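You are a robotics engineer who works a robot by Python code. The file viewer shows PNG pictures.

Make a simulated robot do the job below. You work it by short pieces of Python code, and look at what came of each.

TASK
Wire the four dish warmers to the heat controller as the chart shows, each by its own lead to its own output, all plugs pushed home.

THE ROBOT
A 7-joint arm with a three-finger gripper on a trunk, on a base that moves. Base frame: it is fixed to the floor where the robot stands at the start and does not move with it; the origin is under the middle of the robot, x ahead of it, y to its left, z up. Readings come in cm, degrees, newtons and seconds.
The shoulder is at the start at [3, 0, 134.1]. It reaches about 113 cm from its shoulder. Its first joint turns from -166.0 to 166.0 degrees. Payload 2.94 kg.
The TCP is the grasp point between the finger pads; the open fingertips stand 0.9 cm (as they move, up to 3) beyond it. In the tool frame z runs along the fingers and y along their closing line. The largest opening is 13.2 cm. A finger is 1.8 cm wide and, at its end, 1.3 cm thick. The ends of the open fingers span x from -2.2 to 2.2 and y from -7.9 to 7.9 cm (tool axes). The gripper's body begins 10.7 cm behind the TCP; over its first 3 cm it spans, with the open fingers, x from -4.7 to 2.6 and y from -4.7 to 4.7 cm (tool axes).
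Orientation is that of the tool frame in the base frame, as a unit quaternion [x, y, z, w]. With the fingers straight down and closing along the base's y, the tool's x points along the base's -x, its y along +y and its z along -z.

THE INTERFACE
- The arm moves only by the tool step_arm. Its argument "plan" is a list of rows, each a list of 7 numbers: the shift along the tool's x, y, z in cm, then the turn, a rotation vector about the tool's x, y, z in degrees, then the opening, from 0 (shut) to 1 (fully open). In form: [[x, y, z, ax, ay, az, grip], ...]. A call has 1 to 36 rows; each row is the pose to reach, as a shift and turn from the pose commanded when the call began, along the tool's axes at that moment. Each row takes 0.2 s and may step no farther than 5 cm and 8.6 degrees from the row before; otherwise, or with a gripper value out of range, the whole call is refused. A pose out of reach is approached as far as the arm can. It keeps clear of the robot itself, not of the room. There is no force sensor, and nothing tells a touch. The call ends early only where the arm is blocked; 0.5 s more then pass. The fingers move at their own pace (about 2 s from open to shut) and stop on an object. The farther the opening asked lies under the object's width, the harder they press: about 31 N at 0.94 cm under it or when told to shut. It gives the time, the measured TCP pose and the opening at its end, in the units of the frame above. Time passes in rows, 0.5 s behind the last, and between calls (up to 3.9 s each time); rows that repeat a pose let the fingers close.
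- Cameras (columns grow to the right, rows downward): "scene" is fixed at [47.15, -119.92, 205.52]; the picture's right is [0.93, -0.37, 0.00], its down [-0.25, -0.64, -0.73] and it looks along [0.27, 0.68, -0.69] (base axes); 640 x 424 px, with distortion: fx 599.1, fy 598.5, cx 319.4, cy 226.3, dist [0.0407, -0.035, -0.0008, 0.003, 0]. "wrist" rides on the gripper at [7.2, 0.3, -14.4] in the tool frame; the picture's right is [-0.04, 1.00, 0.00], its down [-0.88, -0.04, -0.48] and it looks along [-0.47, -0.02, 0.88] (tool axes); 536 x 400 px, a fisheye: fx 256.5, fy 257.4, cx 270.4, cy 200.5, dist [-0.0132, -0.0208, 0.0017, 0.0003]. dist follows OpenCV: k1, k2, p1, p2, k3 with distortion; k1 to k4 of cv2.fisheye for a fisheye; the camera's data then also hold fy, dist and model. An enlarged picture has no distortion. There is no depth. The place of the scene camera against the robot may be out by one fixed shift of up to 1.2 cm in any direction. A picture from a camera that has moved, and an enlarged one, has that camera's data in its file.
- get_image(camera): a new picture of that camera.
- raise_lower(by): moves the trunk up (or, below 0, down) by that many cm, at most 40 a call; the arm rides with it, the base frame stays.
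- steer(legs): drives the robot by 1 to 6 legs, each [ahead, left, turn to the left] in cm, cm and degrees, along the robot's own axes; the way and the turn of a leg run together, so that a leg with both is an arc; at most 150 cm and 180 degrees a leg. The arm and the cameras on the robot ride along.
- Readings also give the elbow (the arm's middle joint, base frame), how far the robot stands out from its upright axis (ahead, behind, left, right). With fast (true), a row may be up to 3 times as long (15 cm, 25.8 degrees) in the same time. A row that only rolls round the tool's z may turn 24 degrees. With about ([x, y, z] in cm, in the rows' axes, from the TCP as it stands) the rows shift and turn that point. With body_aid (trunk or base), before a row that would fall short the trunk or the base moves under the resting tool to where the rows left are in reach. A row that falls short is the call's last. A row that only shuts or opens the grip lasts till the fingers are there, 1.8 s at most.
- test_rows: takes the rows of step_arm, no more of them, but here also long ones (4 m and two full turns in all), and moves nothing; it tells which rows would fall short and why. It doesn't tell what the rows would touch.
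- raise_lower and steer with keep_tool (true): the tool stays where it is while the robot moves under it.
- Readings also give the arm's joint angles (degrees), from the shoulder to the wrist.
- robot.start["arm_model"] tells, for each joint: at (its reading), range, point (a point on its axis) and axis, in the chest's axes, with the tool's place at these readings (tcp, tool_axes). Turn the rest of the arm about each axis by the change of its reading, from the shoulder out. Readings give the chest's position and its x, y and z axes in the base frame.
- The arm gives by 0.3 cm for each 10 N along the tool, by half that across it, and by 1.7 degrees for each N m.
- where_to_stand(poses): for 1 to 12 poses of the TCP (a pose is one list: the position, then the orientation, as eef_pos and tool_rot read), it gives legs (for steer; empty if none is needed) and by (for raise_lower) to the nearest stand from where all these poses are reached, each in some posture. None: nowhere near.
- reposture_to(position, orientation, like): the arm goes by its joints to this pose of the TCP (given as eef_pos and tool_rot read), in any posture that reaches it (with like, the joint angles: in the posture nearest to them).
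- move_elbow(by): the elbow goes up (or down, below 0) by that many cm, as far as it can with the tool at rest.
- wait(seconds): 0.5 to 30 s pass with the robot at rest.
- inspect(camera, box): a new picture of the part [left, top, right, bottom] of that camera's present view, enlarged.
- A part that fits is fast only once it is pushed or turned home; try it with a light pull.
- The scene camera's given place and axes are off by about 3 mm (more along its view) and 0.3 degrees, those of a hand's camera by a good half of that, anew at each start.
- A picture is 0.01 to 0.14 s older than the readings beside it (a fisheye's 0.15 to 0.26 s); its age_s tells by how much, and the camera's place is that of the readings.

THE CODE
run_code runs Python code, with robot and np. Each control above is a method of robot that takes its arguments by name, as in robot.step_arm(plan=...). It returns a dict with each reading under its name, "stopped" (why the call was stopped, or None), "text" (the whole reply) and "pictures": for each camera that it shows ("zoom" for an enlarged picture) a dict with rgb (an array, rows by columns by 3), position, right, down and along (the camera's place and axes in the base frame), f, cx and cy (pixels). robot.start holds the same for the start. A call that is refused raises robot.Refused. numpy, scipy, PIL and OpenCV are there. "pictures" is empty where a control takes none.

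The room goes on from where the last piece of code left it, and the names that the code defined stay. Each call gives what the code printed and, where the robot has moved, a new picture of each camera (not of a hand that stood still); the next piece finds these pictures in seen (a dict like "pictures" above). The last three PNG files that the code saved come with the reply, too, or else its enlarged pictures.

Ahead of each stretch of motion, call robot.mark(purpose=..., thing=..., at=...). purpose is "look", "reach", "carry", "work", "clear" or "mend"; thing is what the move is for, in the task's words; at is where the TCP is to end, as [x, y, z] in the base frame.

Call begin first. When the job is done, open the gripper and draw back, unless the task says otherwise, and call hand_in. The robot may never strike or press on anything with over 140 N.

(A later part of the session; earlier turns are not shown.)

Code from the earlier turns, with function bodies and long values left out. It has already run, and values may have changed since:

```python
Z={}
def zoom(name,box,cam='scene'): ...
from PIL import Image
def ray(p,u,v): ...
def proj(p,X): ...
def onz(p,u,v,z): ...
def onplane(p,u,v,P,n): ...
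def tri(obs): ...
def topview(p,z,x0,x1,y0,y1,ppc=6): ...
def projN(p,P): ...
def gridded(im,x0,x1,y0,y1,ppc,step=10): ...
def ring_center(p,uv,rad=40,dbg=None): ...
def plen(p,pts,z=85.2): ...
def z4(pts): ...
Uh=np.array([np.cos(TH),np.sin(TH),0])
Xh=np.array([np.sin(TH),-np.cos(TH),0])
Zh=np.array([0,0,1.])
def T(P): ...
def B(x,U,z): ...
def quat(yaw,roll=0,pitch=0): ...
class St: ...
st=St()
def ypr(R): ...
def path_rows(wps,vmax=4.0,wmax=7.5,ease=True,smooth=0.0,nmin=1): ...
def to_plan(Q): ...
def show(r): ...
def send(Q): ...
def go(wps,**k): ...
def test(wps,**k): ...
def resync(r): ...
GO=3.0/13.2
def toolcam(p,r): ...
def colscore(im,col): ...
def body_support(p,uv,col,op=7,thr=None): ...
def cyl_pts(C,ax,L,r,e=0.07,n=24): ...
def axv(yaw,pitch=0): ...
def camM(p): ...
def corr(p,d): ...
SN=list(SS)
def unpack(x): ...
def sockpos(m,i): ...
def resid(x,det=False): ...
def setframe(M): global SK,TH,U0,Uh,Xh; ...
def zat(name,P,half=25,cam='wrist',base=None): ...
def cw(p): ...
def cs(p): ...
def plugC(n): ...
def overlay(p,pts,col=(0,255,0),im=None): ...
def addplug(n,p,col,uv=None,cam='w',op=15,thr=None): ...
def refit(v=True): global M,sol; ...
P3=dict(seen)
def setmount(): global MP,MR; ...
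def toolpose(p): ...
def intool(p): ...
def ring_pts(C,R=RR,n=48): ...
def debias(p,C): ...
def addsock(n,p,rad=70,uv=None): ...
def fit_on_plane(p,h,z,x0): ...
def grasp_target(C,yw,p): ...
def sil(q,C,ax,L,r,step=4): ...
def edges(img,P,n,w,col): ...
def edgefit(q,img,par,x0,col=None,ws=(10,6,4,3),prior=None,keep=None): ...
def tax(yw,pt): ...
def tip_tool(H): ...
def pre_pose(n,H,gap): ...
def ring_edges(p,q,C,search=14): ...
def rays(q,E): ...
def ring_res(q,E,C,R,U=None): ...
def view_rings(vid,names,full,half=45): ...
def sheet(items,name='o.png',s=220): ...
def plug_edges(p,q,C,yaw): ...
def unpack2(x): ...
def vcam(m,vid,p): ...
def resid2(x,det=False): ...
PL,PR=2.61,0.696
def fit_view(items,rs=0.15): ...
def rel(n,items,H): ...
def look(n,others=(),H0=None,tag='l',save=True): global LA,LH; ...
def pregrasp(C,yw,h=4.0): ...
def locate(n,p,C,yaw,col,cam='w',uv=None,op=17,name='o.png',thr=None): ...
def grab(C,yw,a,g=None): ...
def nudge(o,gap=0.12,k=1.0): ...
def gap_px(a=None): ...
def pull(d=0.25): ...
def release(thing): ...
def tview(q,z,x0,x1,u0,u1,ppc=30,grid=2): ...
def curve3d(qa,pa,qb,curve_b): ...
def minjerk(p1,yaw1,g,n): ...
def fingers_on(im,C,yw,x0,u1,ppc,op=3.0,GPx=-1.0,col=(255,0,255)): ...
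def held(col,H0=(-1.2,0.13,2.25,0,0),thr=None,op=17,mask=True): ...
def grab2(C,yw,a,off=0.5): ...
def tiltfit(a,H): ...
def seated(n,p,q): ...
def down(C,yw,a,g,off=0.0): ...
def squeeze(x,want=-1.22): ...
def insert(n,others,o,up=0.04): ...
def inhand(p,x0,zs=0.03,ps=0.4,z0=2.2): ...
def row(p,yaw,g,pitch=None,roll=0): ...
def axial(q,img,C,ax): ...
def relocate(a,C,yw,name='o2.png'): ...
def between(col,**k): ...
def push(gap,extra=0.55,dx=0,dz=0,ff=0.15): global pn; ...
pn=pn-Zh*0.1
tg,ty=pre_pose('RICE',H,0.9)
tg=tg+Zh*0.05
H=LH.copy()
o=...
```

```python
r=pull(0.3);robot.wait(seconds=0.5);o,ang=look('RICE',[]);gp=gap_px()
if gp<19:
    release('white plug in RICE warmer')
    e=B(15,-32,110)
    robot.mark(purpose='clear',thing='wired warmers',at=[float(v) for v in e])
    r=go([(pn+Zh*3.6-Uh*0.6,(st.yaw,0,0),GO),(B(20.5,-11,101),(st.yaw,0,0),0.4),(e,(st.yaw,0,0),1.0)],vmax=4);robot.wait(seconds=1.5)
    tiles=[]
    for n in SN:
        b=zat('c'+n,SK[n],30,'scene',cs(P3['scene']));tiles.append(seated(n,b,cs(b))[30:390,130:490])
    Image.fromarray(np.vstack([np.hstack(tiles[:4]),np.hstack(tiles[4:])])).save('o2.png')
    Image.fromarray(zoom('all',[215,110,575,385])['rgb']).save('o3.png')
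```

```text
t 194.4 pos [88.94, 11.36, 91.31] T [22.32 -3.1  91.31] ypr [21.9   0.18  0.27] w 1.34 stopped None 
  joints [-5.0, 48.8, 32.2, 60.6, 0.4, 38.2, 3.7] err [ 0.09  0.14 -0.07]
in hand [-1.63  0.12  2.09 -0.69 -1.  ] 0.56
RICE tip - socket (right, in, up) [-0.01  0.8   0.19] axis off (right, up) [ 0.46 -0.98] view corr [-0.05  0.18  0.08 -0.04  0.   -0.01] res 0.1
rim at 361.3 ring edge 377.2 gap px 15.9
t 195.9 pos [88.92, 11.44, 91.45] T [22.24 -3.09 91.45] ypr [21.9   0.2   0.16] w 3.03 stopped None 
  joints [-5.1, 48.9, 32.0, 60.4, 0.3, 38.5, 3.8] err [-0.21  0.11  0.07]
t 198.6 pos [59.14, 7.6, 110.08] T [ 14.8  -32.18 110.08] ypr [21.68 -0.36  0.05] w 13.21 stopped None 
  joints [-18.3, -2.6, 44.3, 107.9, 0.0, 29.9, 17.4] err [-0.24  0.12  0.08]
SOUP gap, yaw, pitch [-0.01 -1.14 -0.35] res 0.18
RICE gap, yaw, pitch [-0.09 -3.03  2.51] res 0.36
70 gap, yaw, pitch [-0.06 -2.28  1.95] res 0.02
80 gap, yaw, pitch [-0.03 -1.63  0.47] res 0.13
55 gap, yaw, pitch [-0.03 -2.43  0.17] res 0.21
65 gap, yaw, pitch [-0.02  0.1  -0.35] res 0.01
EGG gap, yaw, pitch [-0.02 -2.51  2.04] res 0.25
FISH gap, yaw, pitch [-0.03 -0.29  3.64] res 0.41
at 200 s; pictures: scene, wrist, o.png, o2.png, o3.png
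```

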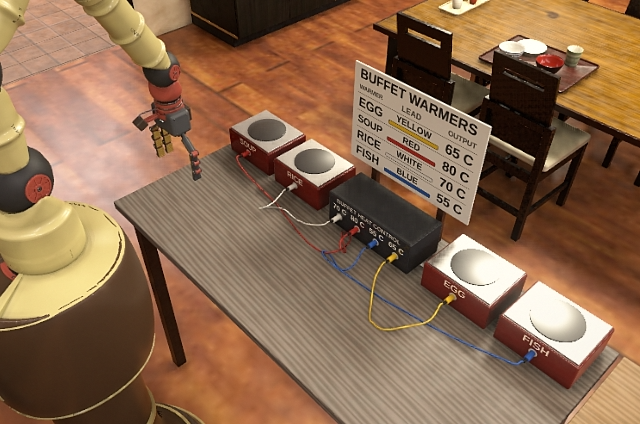

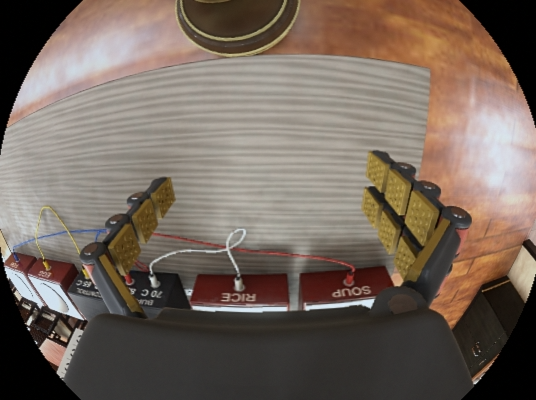

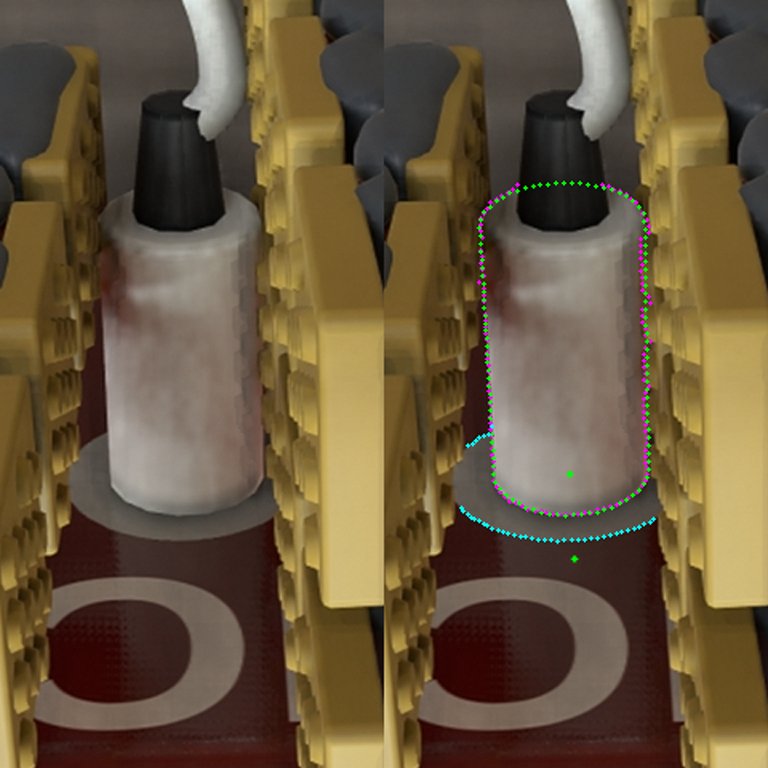

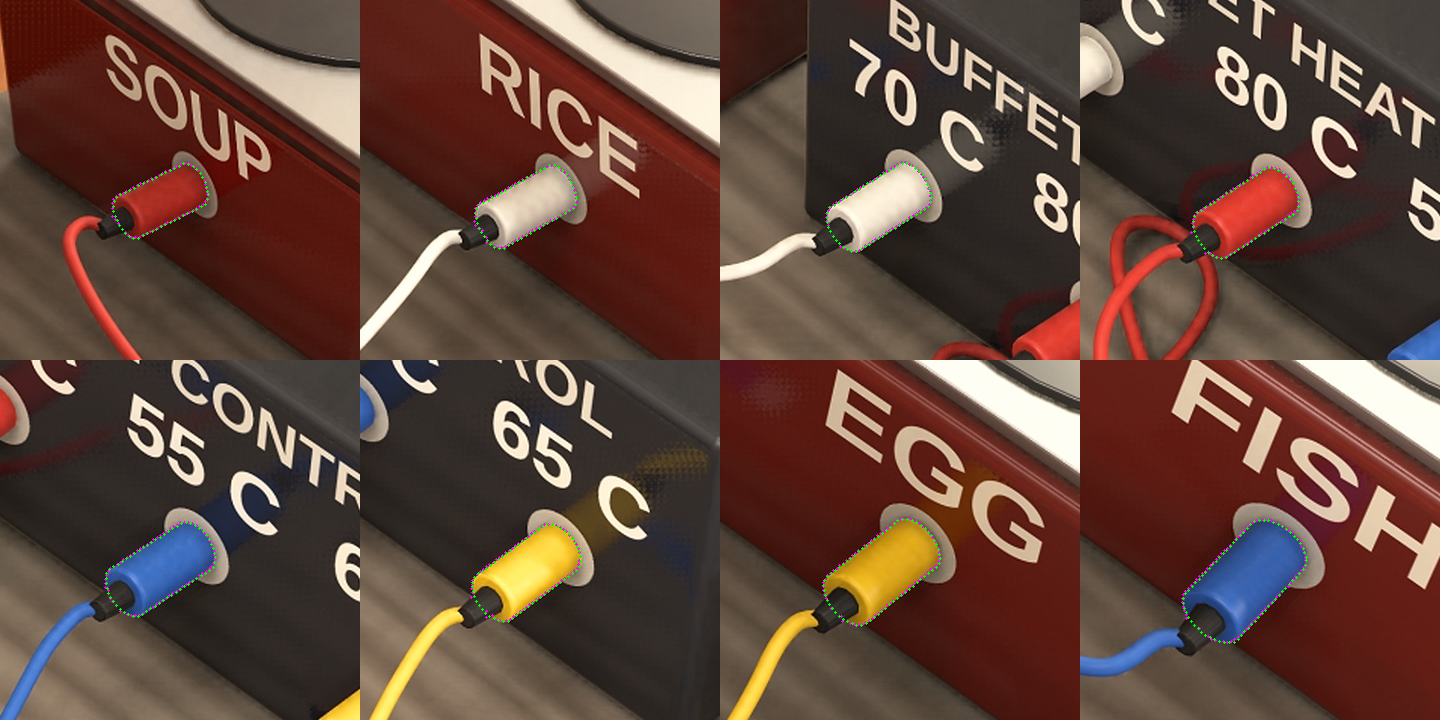

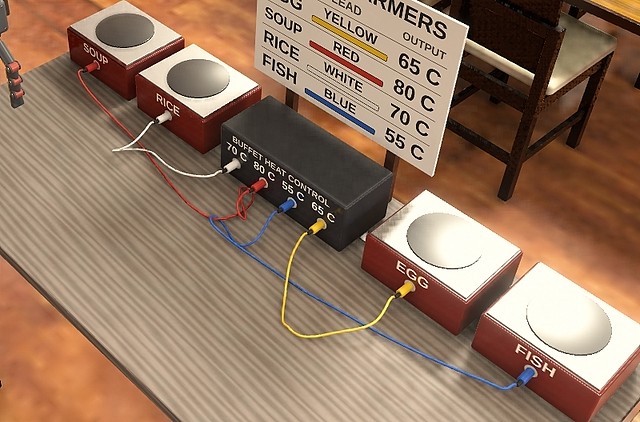

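Request:
hand_in()

```text
Handed in.
```

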